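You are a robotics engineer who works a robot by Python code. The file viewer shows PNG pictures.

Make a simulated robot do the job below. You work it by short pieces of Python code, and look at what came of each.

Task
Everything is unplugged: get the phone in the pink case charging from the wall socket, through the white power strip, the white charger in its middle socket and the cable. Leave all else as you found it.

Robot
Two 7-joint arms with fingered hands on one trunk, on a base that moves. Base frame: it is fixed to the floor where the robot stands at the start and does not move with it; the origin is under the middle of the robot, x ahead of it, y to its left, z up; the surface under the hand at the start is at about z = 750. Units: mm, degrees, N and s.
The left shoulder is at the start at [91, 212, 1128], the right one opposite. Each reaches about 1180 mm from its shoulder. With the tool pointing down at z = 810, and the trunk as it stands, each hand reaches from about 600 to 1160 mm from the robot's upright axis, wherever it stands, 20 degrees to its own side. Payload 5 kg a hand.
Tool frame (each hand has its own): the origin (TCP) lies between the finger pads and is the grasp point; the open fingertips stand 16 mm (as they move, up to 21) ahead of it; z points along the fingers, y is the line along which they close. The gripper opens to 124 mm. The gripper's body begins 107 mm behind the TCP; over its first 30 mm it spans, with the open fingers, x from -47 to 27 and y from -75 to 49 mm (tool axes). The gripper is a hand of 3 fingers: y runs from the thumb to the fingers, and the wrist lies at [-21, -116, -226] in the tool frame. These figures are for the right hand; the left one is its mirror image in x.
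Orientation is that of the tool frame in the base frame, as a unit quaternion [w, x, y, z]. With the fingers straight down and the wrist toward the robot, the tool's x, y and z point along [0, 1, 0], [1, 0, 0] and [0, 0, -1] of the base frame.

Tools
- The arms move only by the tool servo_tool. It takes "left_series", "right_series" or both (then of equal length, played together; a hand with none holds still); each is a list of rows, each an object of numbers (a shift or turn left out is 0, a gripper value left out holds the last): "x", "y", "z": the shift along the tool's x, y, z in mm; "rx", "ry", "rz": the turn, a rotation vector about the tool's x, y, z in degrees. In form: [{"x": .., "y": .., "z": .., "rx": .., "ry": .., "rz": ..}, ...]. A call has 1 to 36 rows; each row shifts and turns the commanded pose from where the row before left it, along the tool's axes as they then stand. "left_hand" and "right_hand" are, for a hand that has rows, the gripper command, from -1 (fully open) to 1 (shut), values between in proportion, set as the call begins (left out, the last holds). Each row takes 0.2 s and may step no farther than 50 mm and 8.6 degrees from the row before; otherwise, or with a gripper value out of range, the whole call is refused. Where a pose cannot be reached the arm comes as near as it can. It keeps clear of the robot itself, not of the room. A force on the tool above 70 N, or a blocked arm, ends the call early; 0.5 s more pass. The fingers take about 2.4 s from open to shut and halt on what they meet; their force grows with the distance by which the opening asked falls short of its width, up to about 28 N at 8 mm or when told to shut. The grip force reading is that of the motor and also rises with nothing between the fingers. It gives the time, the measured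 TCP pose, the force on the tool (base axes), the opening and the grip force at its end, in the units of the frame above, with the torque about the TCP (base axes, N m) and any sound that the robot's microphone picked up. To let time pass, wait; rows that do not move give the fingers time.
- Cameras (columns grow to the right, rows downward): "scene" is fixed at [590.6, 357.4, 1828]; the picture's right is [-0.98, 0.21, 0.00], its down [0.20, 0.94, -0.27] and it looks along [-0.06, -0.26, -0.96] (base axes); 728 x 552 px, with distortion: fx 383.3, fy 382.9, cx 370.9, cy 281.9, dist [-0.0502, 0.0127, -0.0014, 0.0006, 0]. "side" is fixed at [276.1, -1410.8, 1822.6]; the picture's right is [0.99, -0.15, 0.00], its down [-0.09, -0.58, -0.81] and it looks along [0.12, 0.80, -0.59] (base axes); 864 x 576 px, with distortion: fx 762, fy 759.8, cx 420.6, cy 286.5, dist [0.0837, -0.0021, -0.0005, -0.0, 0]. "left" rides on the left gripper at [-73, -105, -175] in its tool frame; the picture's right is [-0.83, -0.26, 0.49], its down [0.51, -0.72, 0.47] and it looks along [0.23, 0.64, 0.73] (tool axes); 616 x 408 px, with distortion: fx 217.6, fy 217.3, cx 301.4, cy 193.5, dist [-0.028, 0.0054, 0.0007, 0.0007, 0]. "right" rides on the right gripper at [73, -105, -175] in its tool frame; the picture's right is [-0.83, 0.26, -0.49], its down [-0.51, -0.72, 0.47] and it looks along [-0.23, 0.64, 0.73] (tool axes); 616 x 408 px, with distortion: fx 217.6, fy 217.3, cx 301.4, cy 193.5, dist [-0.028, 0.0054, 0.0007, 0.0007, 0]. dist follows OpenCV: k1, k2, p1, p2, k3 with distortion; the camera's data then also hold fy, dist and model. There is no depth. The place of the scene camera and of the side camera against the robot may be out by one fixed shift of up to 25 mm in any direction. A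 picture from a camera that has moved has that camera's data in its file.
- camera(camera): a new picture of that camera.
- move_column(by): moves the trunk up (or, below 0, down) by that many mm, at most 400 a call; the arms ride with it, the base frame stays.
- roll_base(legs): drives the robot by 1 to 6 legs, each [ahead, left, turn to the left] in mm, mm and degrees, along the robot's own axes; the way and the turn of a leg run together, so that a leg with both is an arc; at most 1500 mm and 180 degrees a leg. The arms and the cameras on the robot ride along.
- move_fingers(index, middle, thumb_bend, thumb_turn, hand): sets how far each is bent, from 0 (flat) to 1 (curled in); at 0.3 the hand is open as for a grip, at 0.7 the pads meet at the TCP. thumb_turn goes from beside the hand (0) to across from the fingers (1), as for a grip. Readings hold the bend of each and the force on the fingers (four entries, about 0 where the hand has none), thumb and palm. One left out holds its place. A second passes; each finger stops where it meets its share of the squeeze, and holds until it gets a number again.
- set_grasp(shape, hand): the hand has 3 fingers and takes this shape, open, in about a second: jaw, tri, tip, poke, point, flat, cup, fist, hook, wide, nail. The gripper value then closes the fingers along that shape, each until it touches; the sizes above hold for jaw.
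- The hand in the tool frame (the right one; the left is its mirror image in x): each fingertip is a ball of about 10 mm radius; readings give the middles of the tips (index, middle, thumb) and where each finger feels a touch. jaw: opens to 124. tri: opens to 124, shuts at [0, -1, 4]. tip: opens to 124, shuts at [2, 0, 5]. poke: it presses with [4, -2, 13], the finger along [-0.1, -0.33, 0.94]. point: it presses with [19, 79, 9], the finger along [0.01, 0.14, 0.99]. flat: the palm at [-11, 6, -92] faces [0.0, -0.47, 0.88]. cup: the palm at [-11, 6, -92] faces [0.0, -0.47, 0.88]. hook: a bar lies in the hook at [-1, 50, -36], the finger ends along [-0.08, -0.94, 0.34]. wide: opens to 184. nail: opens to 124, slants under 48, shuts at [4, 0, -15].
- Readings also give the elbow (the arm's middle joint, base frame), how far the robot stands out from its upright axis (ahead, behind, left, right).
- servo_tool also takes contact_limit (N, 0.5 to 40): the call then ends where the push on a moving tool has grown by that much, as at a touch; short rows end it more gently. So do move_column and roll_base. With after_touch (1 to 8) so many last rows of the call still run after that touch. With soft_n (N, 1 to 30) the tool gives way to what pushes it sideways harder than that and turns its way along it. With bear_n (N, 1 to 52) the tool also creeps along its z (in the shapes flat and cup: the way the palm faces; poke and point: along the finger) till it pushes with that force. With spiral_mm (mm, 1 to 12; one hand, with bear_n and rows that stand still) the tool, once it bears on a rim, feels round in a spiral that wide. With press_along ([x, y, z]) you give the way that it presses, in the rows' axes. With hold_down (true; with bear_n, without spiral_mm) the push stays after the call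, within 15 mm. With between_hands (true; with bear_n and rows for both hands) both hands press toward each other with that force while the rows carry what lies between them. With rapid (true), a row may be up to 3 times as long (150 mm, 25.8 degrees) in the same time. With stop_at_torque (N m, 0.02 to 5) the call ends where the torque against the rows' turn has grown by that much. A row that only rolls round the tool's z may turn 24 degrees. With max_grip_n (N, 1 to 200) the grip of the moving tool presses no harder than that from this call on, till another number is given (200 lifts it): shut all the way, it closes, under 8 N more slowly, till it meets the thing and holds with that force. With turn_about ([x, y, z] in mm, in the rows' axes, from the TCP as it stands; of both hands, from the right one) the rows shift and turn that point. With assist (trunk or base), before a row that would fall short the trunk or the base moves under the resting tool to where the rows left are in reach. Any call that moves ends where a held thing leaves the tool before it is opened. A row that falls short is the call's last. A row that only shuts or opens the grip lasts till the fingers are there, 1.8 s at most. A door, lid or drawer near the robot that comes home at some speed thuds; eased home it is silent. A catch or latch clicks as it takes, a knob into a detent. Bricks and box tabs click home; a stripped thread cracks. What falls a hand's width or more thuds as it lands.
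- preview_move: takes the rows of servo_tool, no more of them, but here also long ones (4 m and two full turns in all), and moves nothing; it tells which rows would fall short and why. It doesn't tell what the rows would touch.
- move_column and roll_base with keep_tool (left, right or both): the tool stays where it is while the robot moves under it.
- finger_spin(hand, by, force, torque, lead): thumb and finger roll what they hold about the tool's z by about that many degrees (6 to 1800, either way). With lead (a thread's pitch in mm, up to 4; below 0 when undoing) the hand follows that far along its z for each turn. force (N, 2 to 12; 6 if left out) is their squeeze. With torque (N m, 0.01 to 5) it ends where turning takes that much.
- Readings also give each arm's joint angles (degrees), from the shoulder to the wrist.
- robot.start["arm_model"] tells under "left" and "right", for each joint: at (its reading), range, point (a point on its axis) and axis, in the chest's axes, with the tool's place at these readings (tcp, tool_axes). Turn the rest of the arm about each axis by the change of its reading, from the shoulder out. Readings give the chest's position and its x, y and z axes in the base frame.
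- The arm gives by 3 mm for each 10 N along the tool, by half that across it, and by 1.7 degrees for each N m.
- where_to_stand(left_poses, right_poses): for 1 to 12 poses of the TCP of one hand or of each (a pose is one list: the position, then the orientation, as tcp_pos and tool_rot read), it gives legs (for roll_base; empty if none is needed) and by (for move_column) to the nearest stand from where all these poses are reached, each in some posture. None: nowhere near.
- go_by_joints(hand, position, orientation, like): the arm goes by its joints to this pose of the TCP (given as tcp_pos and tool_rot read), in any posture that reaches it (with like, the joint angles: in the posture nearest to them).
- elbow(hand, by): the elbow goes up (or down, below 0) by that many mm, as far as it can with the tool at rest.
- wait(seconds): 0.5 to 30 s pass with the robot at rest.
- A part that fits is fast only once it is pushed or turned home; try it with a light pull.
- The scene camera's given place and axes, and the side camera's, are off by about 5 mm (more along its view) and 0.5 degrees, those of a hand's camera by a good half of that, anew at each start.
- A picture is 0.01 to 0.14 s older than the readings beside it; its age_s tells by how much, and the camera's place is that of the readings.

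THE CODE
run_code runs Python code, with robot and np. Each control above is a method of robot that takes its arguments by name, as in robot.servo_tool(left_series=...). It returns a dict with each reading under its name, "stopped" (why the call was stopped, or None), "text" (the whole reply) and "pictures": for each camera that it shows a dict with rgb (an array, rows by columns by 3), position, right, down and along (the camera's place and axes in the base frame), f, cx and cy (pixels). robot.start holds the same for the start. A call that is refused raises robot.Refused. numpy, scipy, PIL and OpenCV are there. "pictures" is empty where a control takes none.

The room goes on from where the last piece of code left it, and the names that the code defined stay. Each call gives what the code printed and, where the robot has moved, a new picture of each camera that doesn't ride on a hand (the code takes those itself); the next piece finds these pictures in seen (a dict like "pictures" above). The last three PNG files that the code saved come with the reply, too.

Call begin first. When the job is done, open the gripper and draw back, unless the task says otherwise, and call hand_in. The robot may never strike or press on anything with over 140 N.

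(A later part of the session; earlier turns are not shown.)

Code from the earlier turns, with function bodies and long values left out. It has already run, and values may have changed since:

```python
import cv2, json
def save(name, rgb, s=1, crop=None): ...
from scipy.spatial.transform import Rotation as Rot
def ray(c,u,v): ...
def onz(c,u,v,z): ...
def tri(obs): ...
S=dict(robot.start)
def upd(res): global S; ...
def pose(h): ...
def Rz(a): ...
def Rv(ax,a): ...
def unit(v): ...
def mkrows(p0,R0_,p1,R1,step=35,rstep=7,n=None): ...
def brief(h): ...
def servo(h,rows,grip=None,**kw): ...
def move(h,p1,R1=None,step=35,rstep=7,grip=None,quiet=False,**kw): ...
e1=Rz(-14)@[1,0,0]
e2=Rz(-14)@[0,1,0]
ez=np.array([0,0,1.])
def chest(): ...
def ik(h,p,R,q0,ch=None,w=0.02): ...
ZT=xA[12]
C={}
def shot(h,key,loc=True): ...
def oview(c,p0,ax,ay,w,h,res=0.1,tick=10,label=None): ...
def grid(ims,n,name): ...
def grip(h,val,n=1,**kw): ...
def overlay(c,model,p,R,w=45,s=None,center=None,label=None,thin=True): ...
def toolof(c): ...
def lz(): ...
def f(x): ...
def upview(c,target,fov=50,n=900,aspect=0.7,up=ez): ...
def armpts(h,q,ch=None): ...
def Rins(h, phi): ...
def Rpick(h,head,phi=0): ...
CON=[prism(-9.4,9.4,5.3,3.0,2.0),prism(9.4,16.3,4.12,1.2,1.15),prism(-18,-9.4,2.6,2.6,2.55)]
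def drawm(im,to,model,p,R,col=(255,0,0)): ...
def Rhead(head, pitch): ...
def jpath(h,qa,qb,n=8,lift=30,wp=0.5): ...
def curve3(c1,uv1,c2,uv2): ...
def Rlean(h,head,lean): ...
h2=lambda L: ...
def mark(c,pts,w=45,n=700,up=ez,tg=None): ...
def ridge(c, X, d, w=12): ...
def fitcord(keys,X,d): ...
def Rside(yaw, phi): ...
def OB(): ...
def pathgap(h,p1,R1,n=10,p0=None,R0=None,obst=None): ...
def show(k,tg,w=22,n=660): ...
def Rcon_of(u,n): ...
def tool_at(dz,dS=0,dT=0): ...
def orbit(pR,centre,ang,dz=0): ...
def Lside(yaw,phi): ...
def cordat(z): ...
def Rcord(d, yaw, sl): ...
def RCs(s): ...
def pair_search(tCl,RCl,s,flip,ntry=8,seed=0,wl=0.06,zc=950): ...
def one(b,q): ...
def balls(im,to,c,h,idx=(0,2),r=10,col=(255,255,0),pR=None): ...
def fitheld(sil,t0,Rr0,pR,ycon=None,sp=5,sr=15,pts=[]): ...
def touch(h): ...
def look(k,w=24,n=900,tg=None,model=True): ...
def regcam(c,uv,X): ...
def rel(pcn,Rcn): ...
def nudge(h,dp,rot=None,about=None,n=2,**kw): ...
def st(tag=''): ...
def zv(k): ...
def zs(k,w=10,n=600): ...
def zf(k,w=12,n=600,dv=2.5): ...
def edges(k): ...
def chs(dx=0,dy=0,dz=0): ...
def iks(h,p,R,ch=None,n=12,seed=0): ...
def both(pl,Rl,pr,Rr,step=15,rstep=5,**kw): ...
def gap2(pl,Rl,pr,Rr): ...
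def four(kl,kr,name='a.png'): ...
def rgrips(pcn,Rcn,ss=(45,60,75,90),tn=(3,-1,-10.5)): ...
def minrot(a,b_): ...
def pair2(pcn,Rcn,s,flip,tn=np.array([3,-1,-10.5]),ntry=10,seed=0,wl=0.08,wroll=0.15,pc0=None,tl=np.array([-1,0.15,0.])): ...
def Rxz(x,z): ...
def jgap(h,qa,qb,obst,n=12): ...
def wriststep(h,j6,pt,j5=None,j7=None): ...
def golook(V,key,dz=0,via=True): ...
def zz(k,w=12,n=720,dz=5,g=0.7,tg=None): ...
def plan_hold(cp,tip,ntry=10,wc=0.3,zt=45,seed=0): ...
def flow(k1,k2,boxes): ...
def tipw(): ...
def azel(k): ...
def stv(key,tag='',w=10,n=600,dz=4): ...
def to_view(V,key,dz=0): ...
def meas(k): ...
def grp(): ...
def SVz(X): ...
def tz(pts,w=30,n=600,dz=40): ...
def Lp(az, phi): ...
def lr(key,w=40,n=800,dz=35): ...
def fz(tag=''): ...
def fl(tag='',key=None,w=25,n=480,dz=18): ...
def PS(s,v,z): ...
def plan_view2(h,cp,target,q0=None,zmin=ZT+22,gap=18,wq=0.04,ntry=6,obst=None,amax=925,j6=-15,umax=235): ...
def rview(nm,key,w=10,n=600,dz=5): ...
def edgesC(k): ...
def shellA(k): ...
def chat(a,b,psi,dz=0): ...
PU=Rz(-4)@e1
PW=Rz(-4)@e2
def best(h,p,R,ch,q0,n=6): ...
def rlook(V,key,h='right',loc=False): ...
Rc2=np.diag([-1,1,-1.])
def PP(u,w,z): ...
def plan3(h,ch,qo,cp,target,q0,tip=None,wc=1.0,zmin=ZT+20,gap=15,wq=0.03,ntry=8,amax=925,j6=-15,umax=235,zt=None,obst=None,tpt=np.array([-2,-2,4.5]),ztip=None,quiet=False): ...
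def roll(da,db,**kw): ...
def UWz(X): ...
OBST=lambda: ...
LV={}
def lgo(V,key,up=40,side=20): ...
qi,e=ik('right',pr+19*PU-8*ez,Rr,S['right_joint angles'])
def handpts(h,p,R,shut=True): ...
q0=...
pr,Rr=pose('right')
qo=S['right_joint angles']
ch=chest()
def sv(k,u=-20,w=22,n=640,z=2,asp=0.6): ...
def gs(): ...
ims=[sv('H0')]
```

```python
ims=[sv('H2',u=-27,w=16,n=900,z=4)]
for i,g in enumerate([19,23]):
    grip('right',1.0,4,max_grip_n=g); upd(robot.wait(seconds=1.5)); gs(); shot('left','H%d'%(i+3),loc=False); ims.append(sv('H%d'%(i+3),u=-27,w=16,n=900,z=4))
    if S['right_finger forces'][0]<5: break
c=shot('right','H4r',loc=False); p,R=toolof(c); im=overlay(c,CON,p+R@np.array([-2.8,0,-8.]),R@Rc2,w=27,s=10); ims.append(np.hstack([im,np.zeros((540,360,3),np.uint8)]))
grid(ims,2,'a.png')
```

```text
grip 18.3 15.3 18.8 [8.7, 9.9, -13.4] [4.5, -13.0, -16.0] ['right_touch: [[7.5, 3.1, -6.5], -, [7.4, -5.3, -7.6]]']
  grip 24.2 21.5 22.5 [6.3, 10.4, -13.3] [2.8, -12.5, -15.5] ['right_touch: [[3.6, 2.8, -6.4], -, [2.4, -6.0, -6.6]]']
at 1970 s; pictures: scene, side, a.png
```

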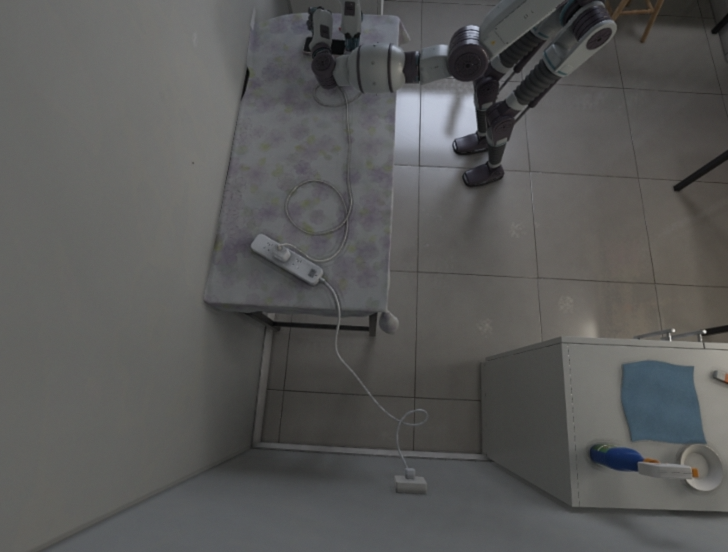

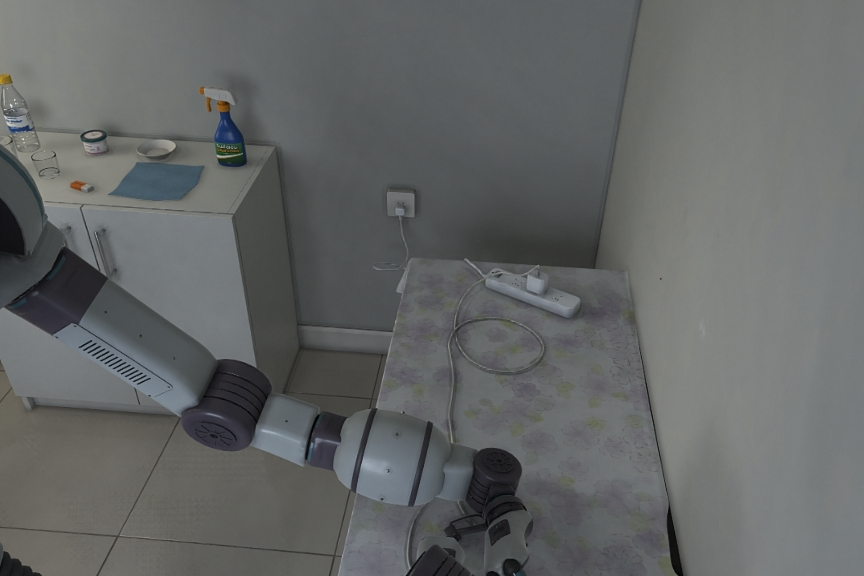

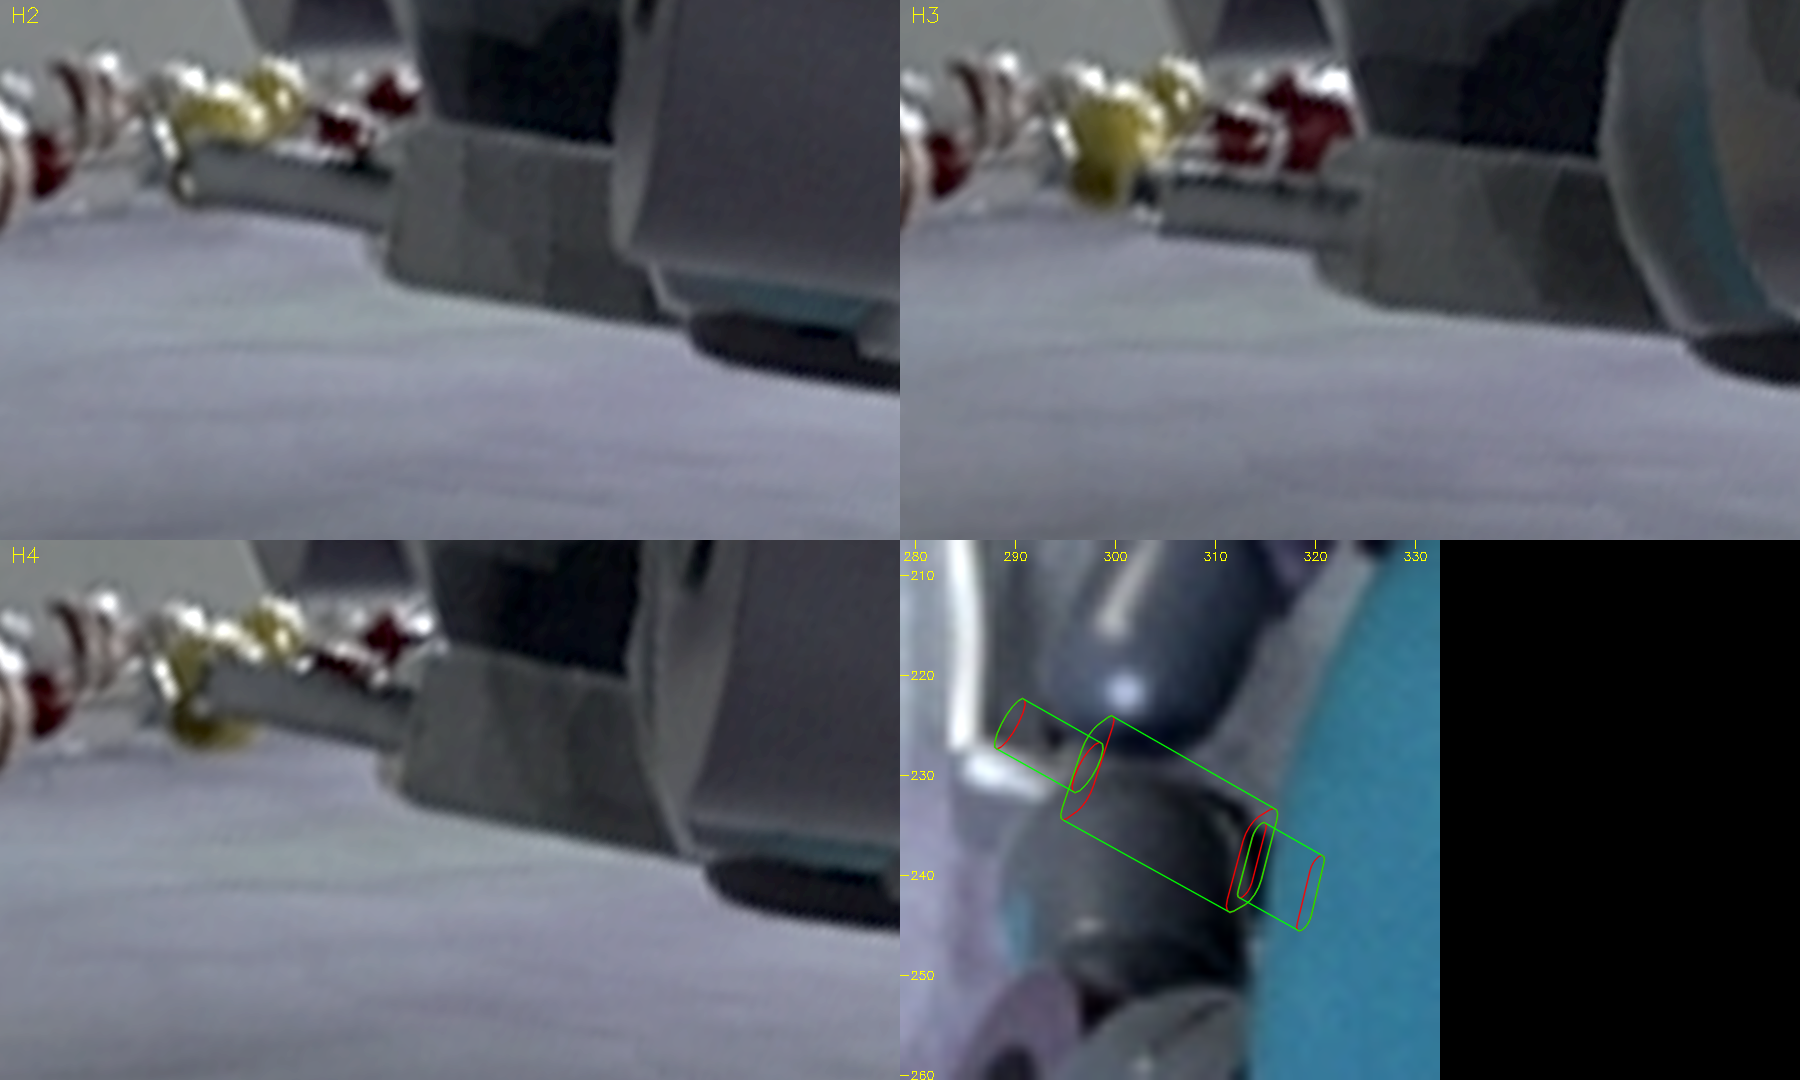

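```python
ims=[]
for i in range(6):
    upd(robot.wait(seconds=0.7)); gs(); shot('left','I%d'%i,loc=False); ims.append(sv('I%d'%i,u=-27,w=16,n=640,z=4))
grid(ims,3,'a.png')
```

```text
grip 24.2 21.4 22.8 [6.3, 10.4, -13.3] [2.8, -12.5, -15.5] ['right_touch: [[3.9, 3.3, -6.8], -, [1.6, -6.3, -6.8]]']
  grip 24.2 21.4 22.8 [6.3, 10.4, -13.3] [2.8, -12.5, -15.5] ['right_touch: [[4.4, 3.2, -7.0], -, [2.0, -5.8, -6.6]]']
  grip 24.2 21.4 22.9 [6.3, 10.4, -13.3] [2.8, -12.5, -15.5] ['right_touch: [[4.6, 3.3, -6.4], -, [2.3, -6.1, -7.6]]']
  grip 24.2 21.3 23.0 [6.3, 10.4, -13.3] [2.8, -12.5, -15.5] ['right_touch: [[3.5, 2.7, -6.6], -, [2.0, -6.1, -7.2]]']
  grip 24.3 21.4 22.7 [6.3, 10.4, -13.3] [2.8, -12.5, -15.5] ['right_touch: [[3.5, 2.7, -6.7], -, [1.5, -6.1, -7.0]]']
  grip 24.2 21.5 23.6 [6.3, 10.4, -13.3] [2.8, -12.5, -15.5] ['right_touch: [[3.9, 3.7, -7.6], -, [2.5, -6.6, -6.6]]']
at 1974 s; pictures: scene, side, a.png
```

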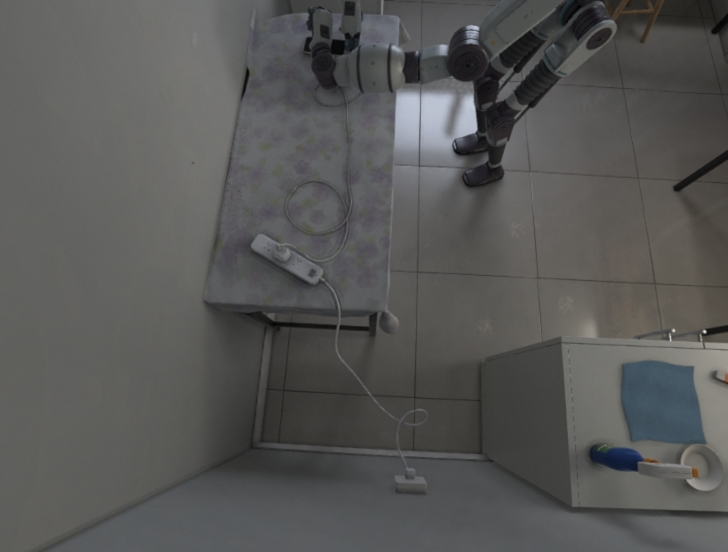

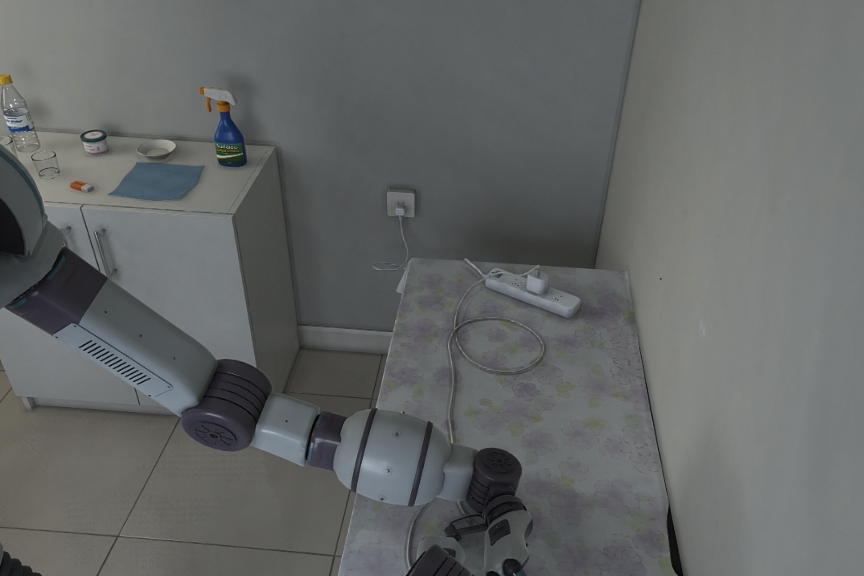

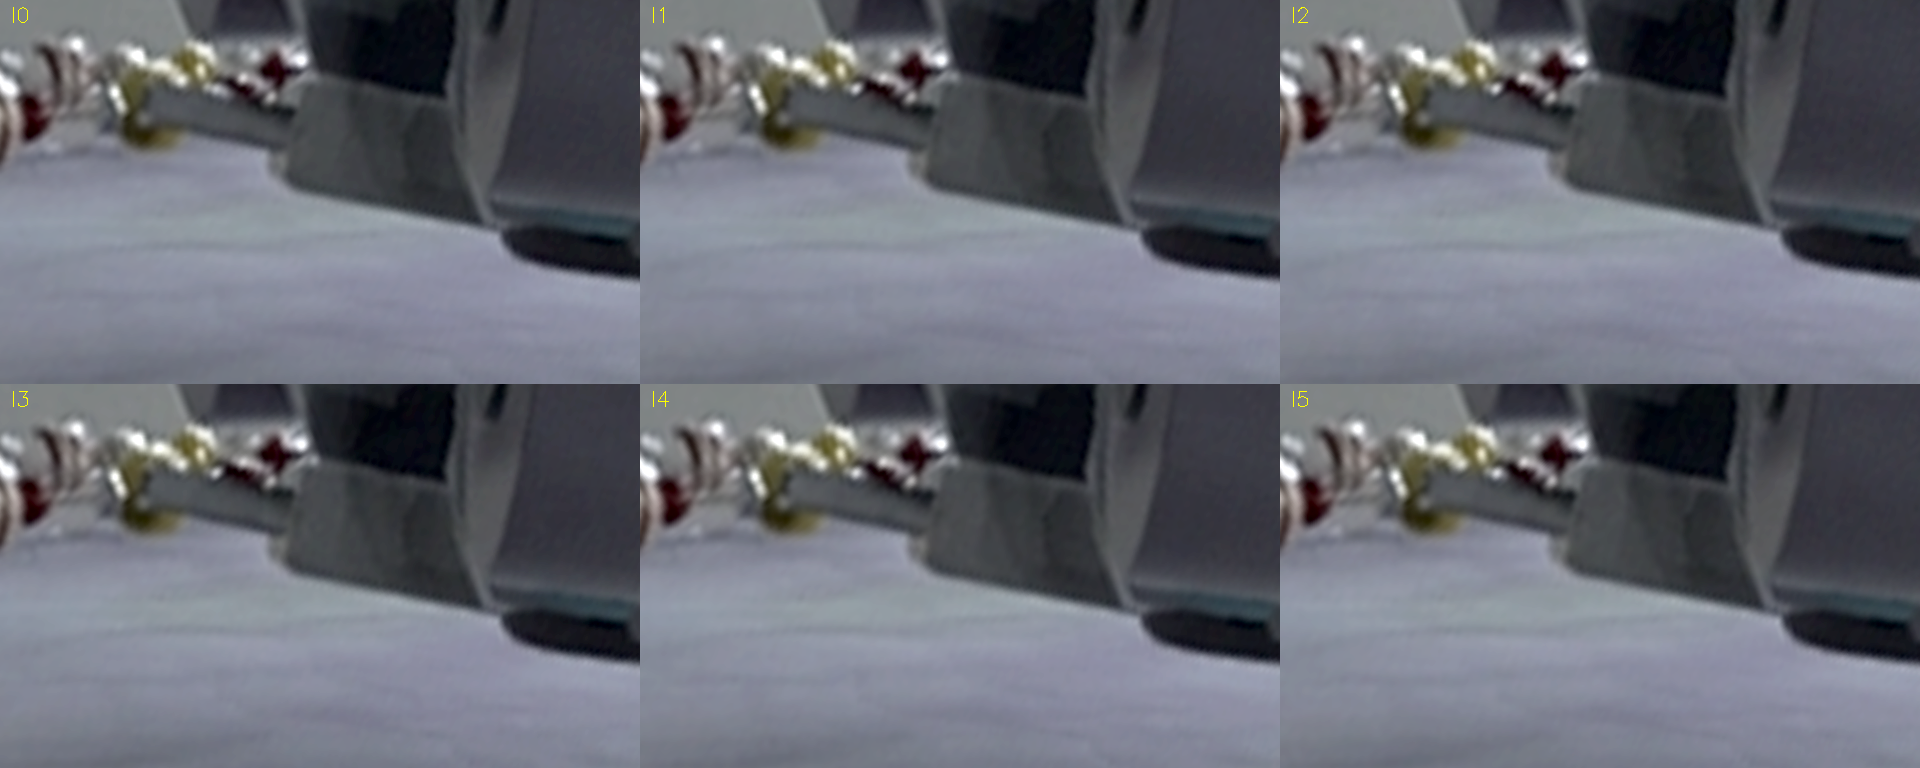

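```python
ims=[upview(C[k],PP(0,0,0),12,n=640,aspect=0.8)[0] for k in ('G1','G0','G3')]; grid([(255*(i/255.)**0.75).astype(np.uint8) for i in ims],3,'a.png')
save('b.png',oview(C['G3'],PP(30,0,4.5),-PW,-PU,110,110,0.125,tick=10))
```

```text
at 1974 s; pictures: a.png, b.png
```

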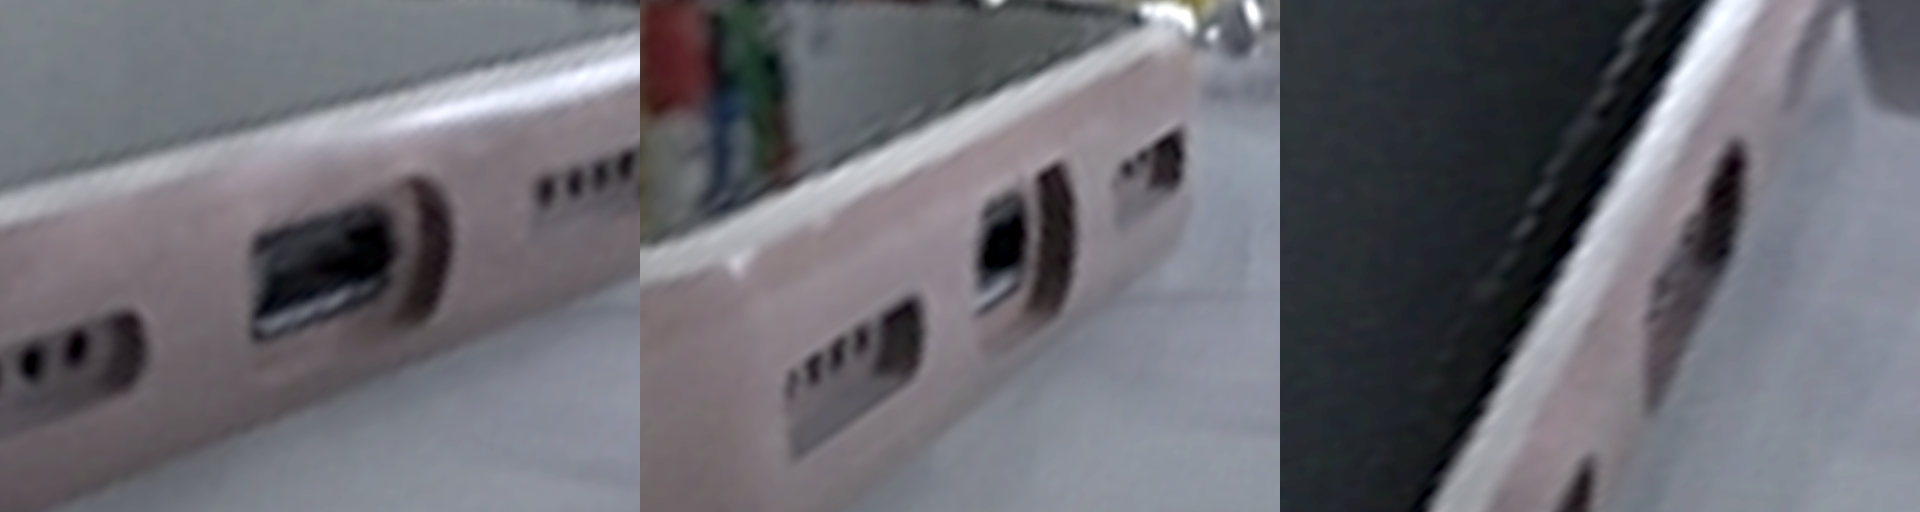

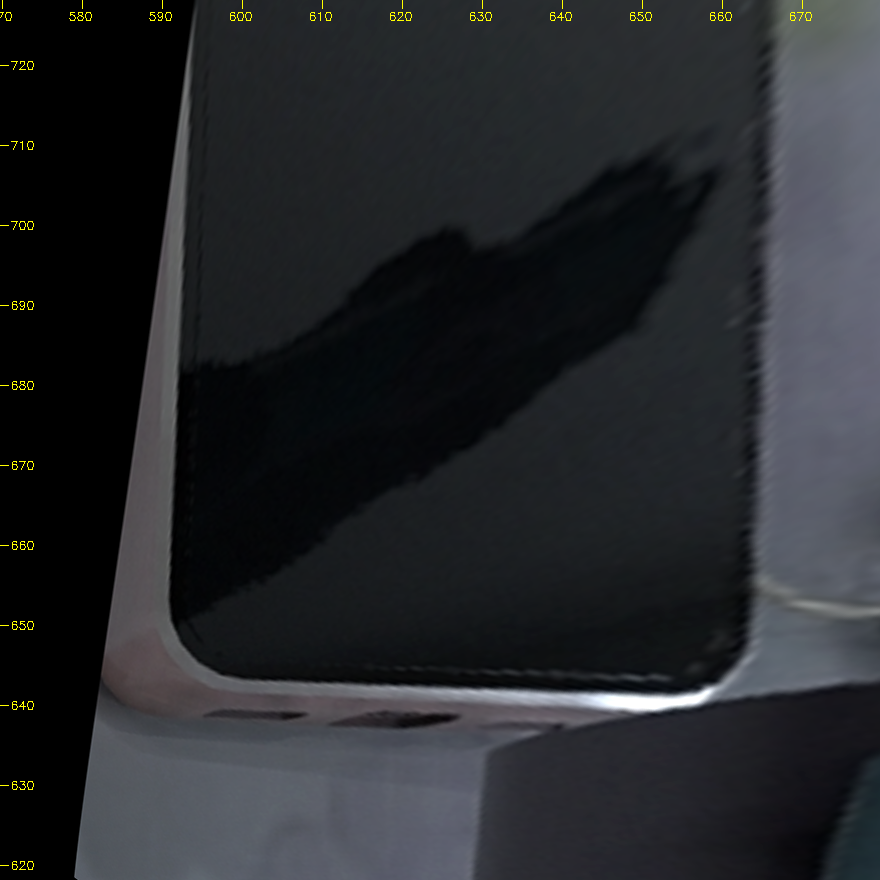

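```python
def tp(pts,tg,w,n,asp):
    X,r=tri([(C[k],*one(upview(C[k],tg,w,n=n,aspect=asp)[2],q)) for k,q in pts.items()]); print(UWz(X),r.round(2)); return X
Xa=tp({'G1':(455,243),'G0':(438,232),'G3':(462,185)},PP(0,0,0),12,640,0.8)
Xb=tp({'G1':(395,240),'G0':(385,235)},PP(0,0,0),12,640,0.8)
pr,Rr=pose('right'); gpt=pr+Rr@np.array([2.8,-1.5,-7.]); print('grip',UWz(gpt))
o,d=ray(C['I5'],*one(upview(C['I5'],PP(-27,0,4),16,n=640,aspect=0.6)[2],(148,106))); t=((gpt-o)@PW)/(d@PW); print('tip',UWz(o+t*d))
```

```text
[-3.6 -4.8  0.3] [0.55 0.21 0.75]
[-2.  -2.1  0.5] [0.03 0.03]
grip [-37.8   0.2   3.7]
tip [-18.5   0.2   8.4]
at 1974 s; pictures: none, as the robot has not moved
```

```python
ph0=PP(-2,1,0.3); PU=Rz(-6.2)@e1; PW=Rz(-6.2)@e2
def gpt():
    p,R=pose('right'); return p+R@np.array([2.8,-1.5,-7.])
pr,Rr=pose('right'); M=Rv(PW,12); g=gpt(); Rn=M@Rr; pn=g+7*PU-3.0*ez+M@(pr-g)
move('right',pn,Rn,step=2,rstep=2); gs(); upd(robot.wait(seconds=0.5)); shot('left','J0',loc=False)
save('a.png',sv('J0',u=-14,w=18,n=1200,z=1))
qo=S['right_joint angles']; ch=chest()
LV['r']=plan3('left',ch,qo,PP(-85,3,98),PP(-8,0,0),[30,-1,-21,90,-5,-22,3],ntry=5,gap=14,j6=-16)
p0,R0=pose('left'); w1=p0+50*ez+40*PW-10*PU; w2=LV['r'][0]+50*PW-15*PU+15*ez
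pathgap('left',w1,R0); pathgap('left',w2,LV['r'][1],p0=w1,R0=R0); pathgap('left',LV['r'][0],LV['r'][1],p0=w2,R0=LV['r'][1])
rows=mkrows(p0,R0,w1,R0,25,7)+mkrows(w1,R0,w2,LV['r'][1],30,6)+mkrows(w2,LV['r'][1],LV['r'][0],LV['r'][1],15,7); print(len(rows),robot.preview_move(left_series=rows)['text'])
```

```text
right t 1976.1 p [ 390.9 -784.7  748.9] y [0.3  0.95 0.02] z [-0.19  0.08 -0.98] F [0.4, 0.6, 0.0] w 0.5 g 23.0 J [69.0, 42.2, -73.4, 87.5, 95.0, -51.7, -39.7] el [93.2, -1190.8, 1078.6] stop None
   err [-0.15 -2.41 -0.39] 0.28
  grip 24.2 21.6 23.0 [6.3, 10.4, -13.3] [2.8, -12.5, -15.5] ['right_touch: [[4.0, 3.5, -7.1], -, [1.7, -6.6, -7.6]]']
   cost 0 cam [-85.   3.  98.] tcp [102.  97.  47.] z [ 0.65  0.15 -0.75] y [ 0.76 -0.05  0.65] q [ 30.   1. -24.  91. -17. -24.  13.] gap 14 uv [506. 327.]
path gap -7 zmin 752 amax 741 rot 0
path gap 22 zmin 796 amax 735 rot 78
path gap 14 zmin 781 amax 731 rot 0
21 every row is in reach
left fingertips at the last pose, as now bent (base frame): [[554.0, -741.0, 805.0], [502.0, -715.0, 858.0], [544.0, -732.0, 798.0]]
at 1977 s; pictures: scene, side, a.png
```

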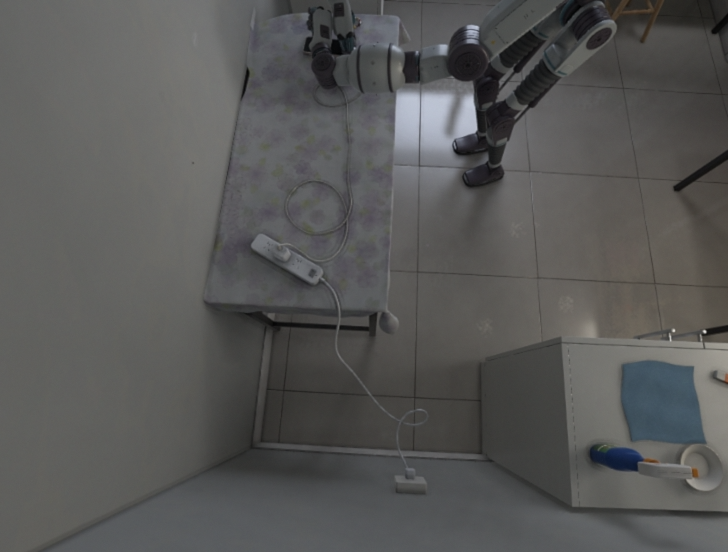

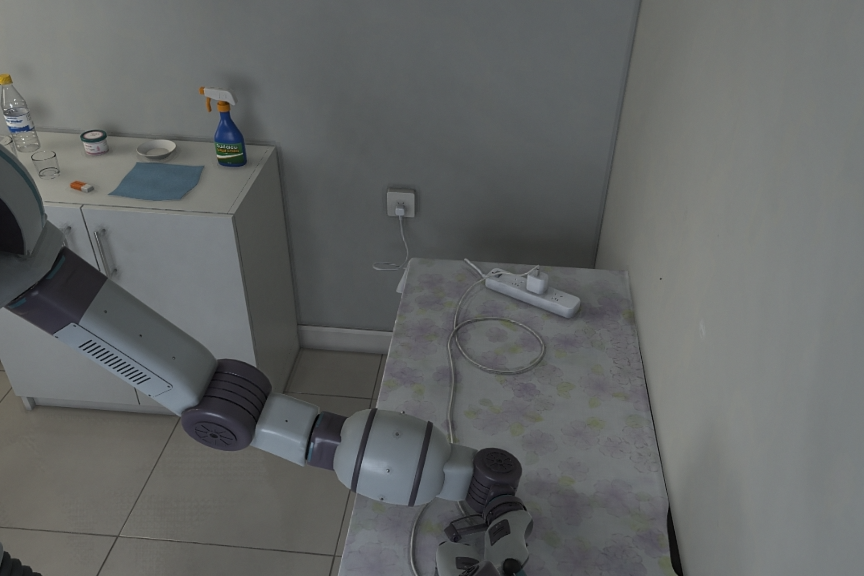

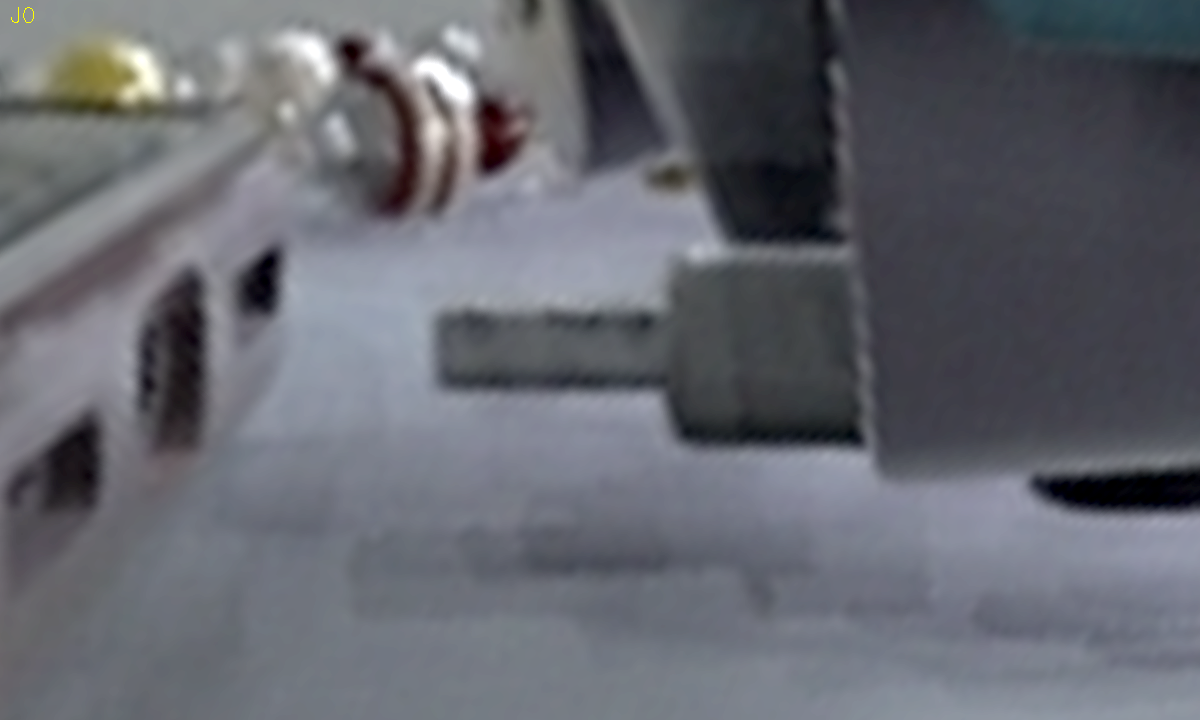

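```python
p0,R0=pose('left'); w1=p0+35*ez+60*PW+10*PU; w2=LV['r'][0]+70*PW-15*PU+15*ez
servo('left',mkrows(p0,R0,w1,R0,15,7)+mkrows(w1,R0,w2,LV['r'][1],30,5)); print(np.round(S['left_joint angles']),S['stopped'])
def rrot(M,d=np.zeros(3),about=None,step=2,rstep=2):
    pr,Rr=pose('right'); g=gpt() if about is None else about; dd=np.array(d,float)+(g-pr)-M@(g-pr)
    servo('right',mkrows(np.zeros(3),Rr,dd,M@Rr,step,rstep,n=max(2,int(np.ceil(max(np.linalg.norm(dd)/step,np.degrees(Rot.from_matrix(M).magnitude())/rstep))))))
rrot(Rv(PU,-9)); gs(); print(S['right_ft_force'],UWz(gpt()),(np.stack([PU,PW,ez])@pose('right')[1]).round(2))
qo=S['right_joint angles']; ch=chest()
LV['r']=plan3('left',ch,qo,PP(-88,3,98),PP(-8,0,0),[30,-1,-21,90,-5,-22,3],ntry=5,gap=14,j6=-16); g=pathgap('left',LV['r'][0],LV['r'][1])
if g>10:
    move('left',LV['r'][0],LV['r'][1],step=12,rstep=4,quiet=True); upd(robot.wait(seconds=0.5)); shot('left','J1',loc=False); print(np.round(S['left_joint angles']),UWz(C['J1']['position']))
    save('a.png',sv('J1',u=-14,w=32,n=1100,z=0,asp=0.85))
```

```text
[ 27.  -9.  -5.  95.  16. -27. -32.] None
  grip 22.2 19.5 23.0 [7.0, 6.6, -15.6] [2.8, -13.5, -15.2] ['right_touch: [[4.4, 1.4, -9.1], -, [2.3, -6.9, -5.9]]']
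[0.0, -0.3, 0.6] [-27.5  -3.4   0.1] [[-0.98 -0.04 -0.21]
 [-0.01  0.99 -0.14]
 [ 0.21 -0.14 -0.97]]
   cost 8 cam [-88.   3.  98.] tcp [  80. -130.   79.] z [ 1.   -0.05  0.07] y [ 0.02 -0.65 -0.76] q [  42.    7.  -55.   93.   10.  -34. -122.] gap 14 uv [476.  60.]
path gap -69 zmin 773 amax 725 rot 139
at 1983 s; pictures: scene, side
```

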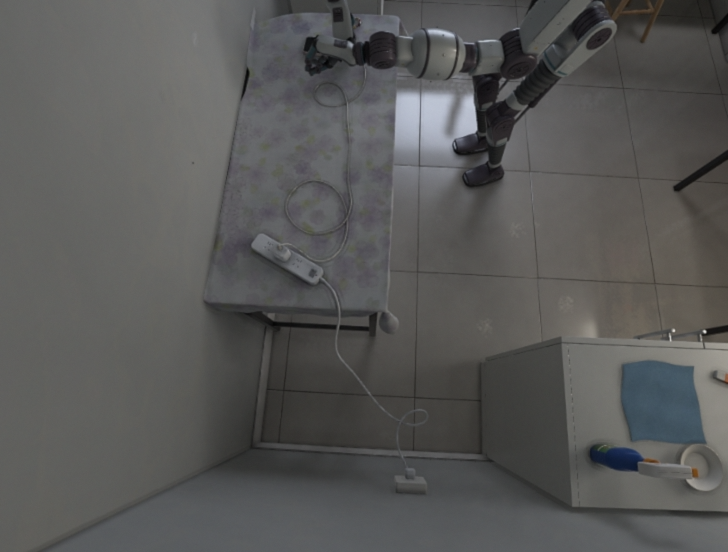

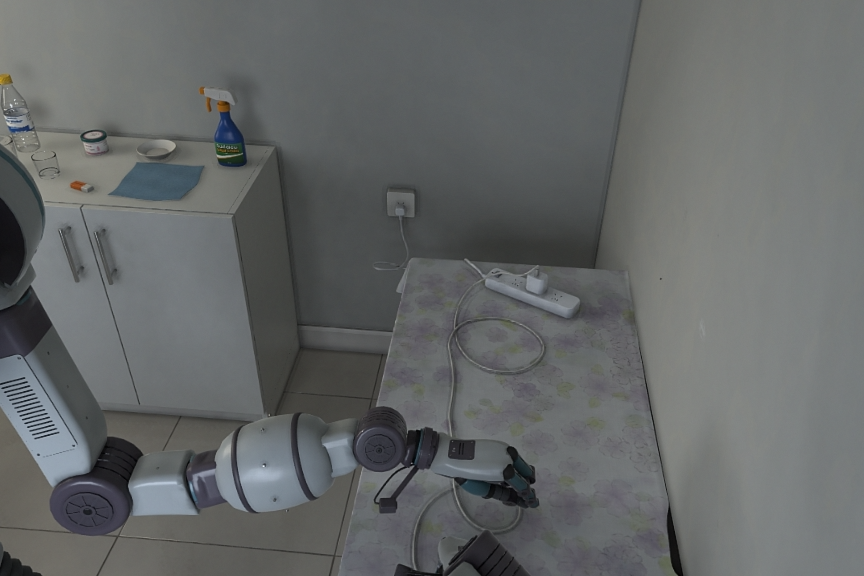

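```python
LV['r']=plan3('left',ch,qo,PP(-90,5,100),PP(-8,0,0),[30,1,-24,91,-17,-24,13],ntry=1,gap=12,j6=-16); g=pathgap('left',LV['r'][0],LV['r'][1])
if g>8:
    move('left',LV['r'][0],LV['r'][1],step=12,rstep=4,quiet=True); upd(robot.wait(seconds=0.5)); shot('left','J1',loc=False); print(np.round(S['left_joint angles']),UWz(C['J1']['position'])); gs()
    save('a.png',sv('J1',u=-14,w=32,n=1100,z=0,asp=0.85))
```

```text
cost 2 cam [-90.   5. 100.] tcp [ 92. 108.  47.] z [ 0.66  0.13 -0.74] y [0.74 0.04 0.67] q [ 31.   5. -28.  93. -28. -26.  34.] gap 12 uv [510. 330.]
path gap 12 zmin 781 amax 725 rot 6
[ 25. -13.  -8.  93.   0. -21. -17.] [-91.7   5.1 101.4]
  grip 22.3 19.4 22.9 [6.0, 7.0, -15.3] [2.8, -13.5, -15.2] ['right_touch: [[4.7, 1.2, -9.3], -, [3.7, -7.4, -4.5]]']
at 1986 s; pictures: scene, side, a.png
```

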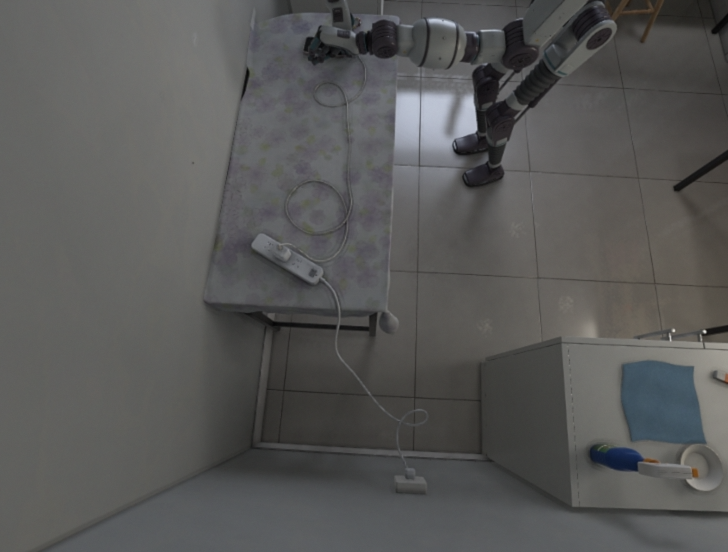

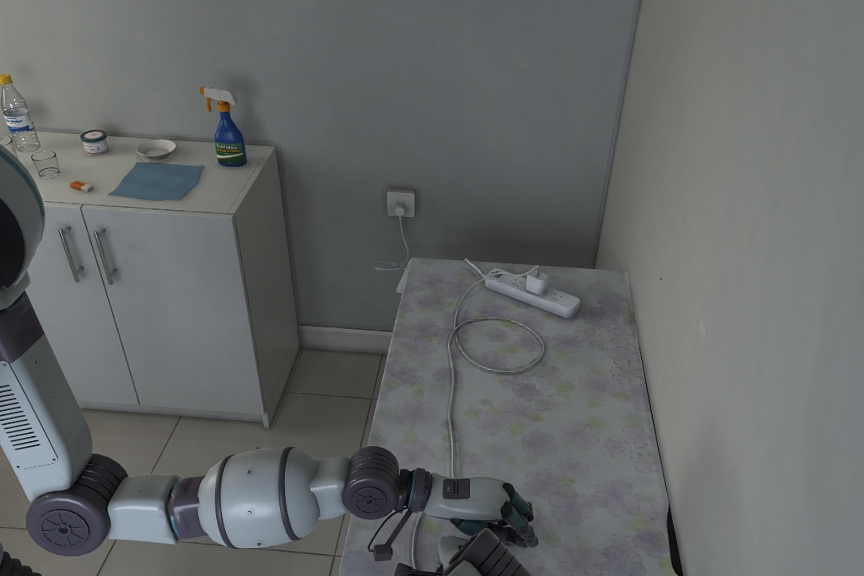

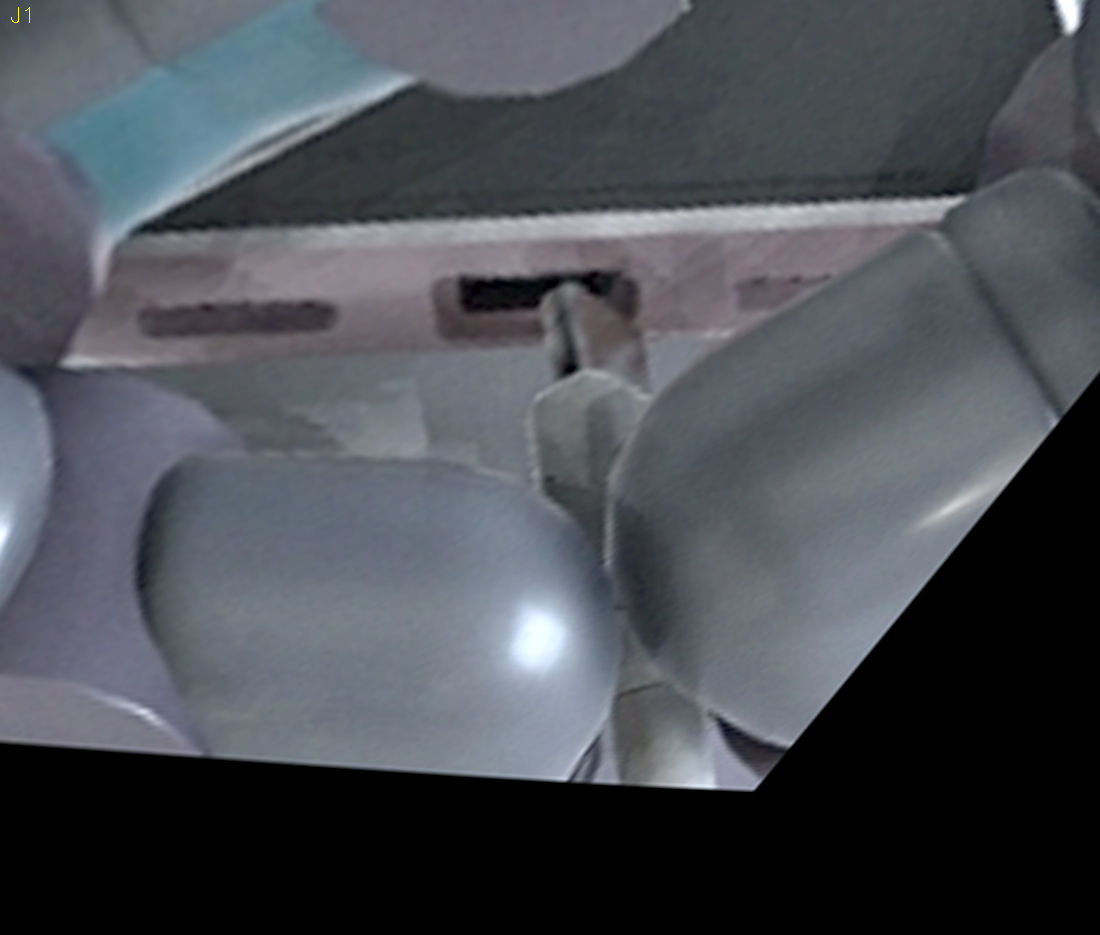

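```python
move('left',pose('left')[0]-25*PU+15*PW,step=12,quiet=True)
pr,Rr=pose('right'); Rv0=Rpick('right',-6.2); g=gpt(); t=np.array([2.8,-1.5,-7.]); gn=g-14*PU+2*ez
move('right',gn-Rv0@t,Rv0,step=3,rstep=2,quiet=True); gs()
servo('right',[{'z':1.5}]*6,contact_limit=1.5); brief('right'); print(UWz(gpt()))
grip('right',0.66,5,max_grip_n=5); servo('right',[{'z':-3},{'z':-5}]); upd(robot.wait(seconds=0.5)); gs()
shot('left','J2',loc=False); save('a.png',sv('J2',u=-35,w=35,n=1100,z=0,asp=0.85))
```

```text
grip 22.9 19.5 22.3 [6.7, 6.9, -15.4] [2.8, -13.5, -15.2] ['right_touch: [[3.8, 1.2, -9.5], -, [3.4, -6.6, -5.3]]']
right t 1989.9 p [ 380.2 -779.5  748.3] y [ 0.34  0.94 -0.01] z [-0.01 -0.   -1.  ] F [-0.3, 0.2, -0.5] w 0.0 g 23.0 J [69.3, 45.7, -77.5, 98.0, 75.7, -43.1, -25.5] el [76.8, -1215.0, 1089.8] stop stopped in row 4 (right hand): the force on the tool changed by as much as was asked; the commanded pose now lies on the row's line, as far along as the tool got
[-41.4  -3.2  -1. ]
  grip 0.1 0.0 0.1 [6.0, 19.9, -14.0] [3.4, -21.1, -15.9] []
at 1993 s; pictures: scene, side, a.png
```

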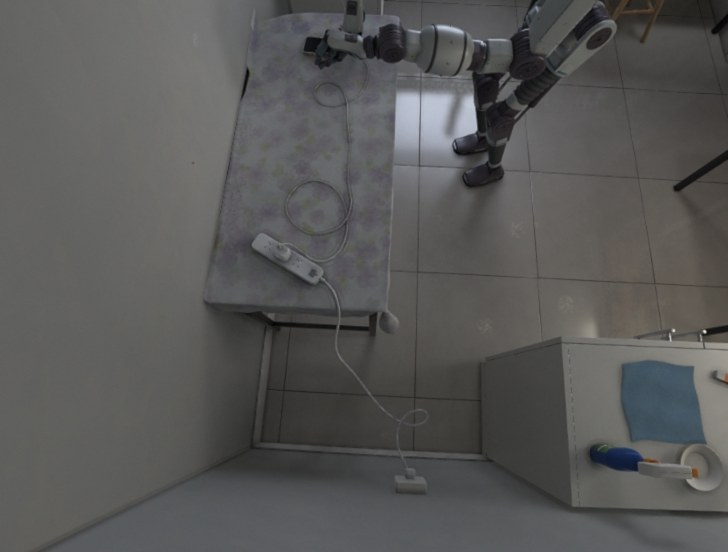

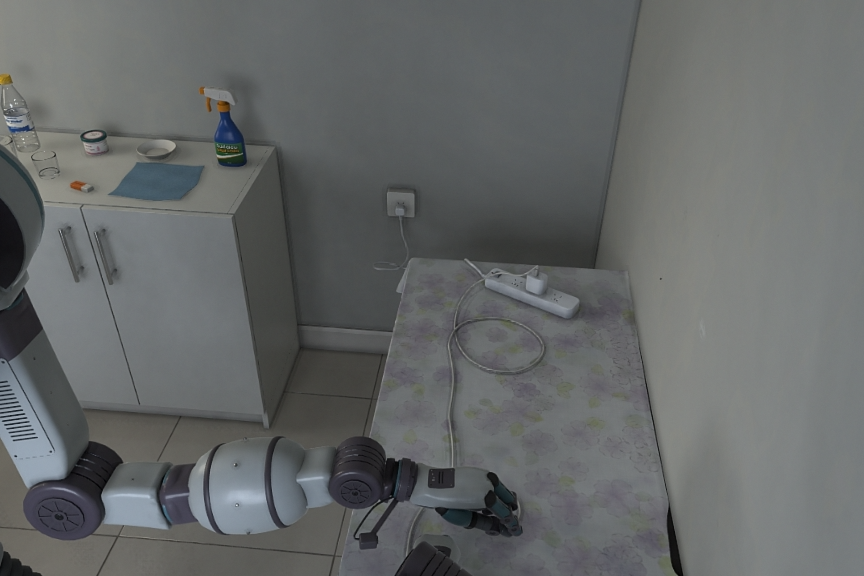

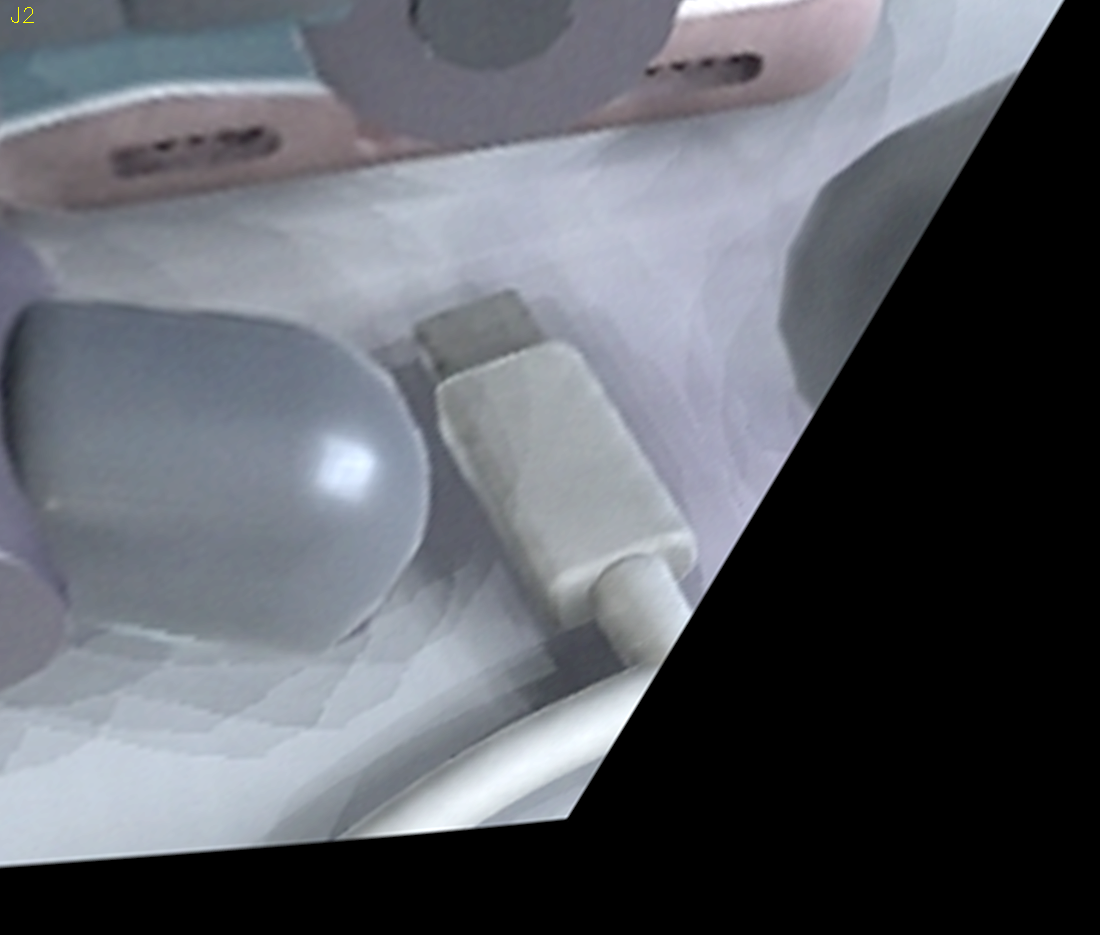

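```python
bk=upview(C['J2'],PP(-35,0,0),35,n=1100,aspect=0.85)[2]
def tab(k,bk,q,z): return onz(C[k],*one(bk,q),z)
a=tab('J2',bk,(418,325),ZT+3.6); b=tab('J2',bk,(513,291),ZT+3.6); c1=tab('J2',bk,(568,572),ZT+5.5); c2=tab('J2',bk,(688,533),ZT+5.5)
print(UWz(a),UWz(b),UWz(c1),UWz(c2)); tip=(a+b)/2; rear=(c1+c2)/2; u=tip-rear; u[2]=0; print(np.linalg.norm(u)); u=unit(u); hd2=np.degrees(np.arctan2(u@e2,u@e1)); print(hd2)
E2c=tip-16.3*u; E2c[2]=ZT+2.8; u2=u; w2=np.cross(ez,u2); RE2=np.stack([u2,w2,ez],1)
c=shot('right','J2r',loc=False); grid([overlay(C['J2'],CON,E2c,RE2,w=40,s=8),overlay(c,CON,E2c,RE2,w=40,s=8)],2,'a.png'); p,R=toolof(c); print(R.T@(E2c-p))
```

```text
[-17.8   5.4  -3.3] [-16.1  -1.8  -3.3] [-42.3   0.6  -1.4] [-41.   -7.5  -1.4]
25.24518990432213
5.796829075486067
[-6.64 -0.9   3.3 ]
at 1993 s; pictures: a.png
```

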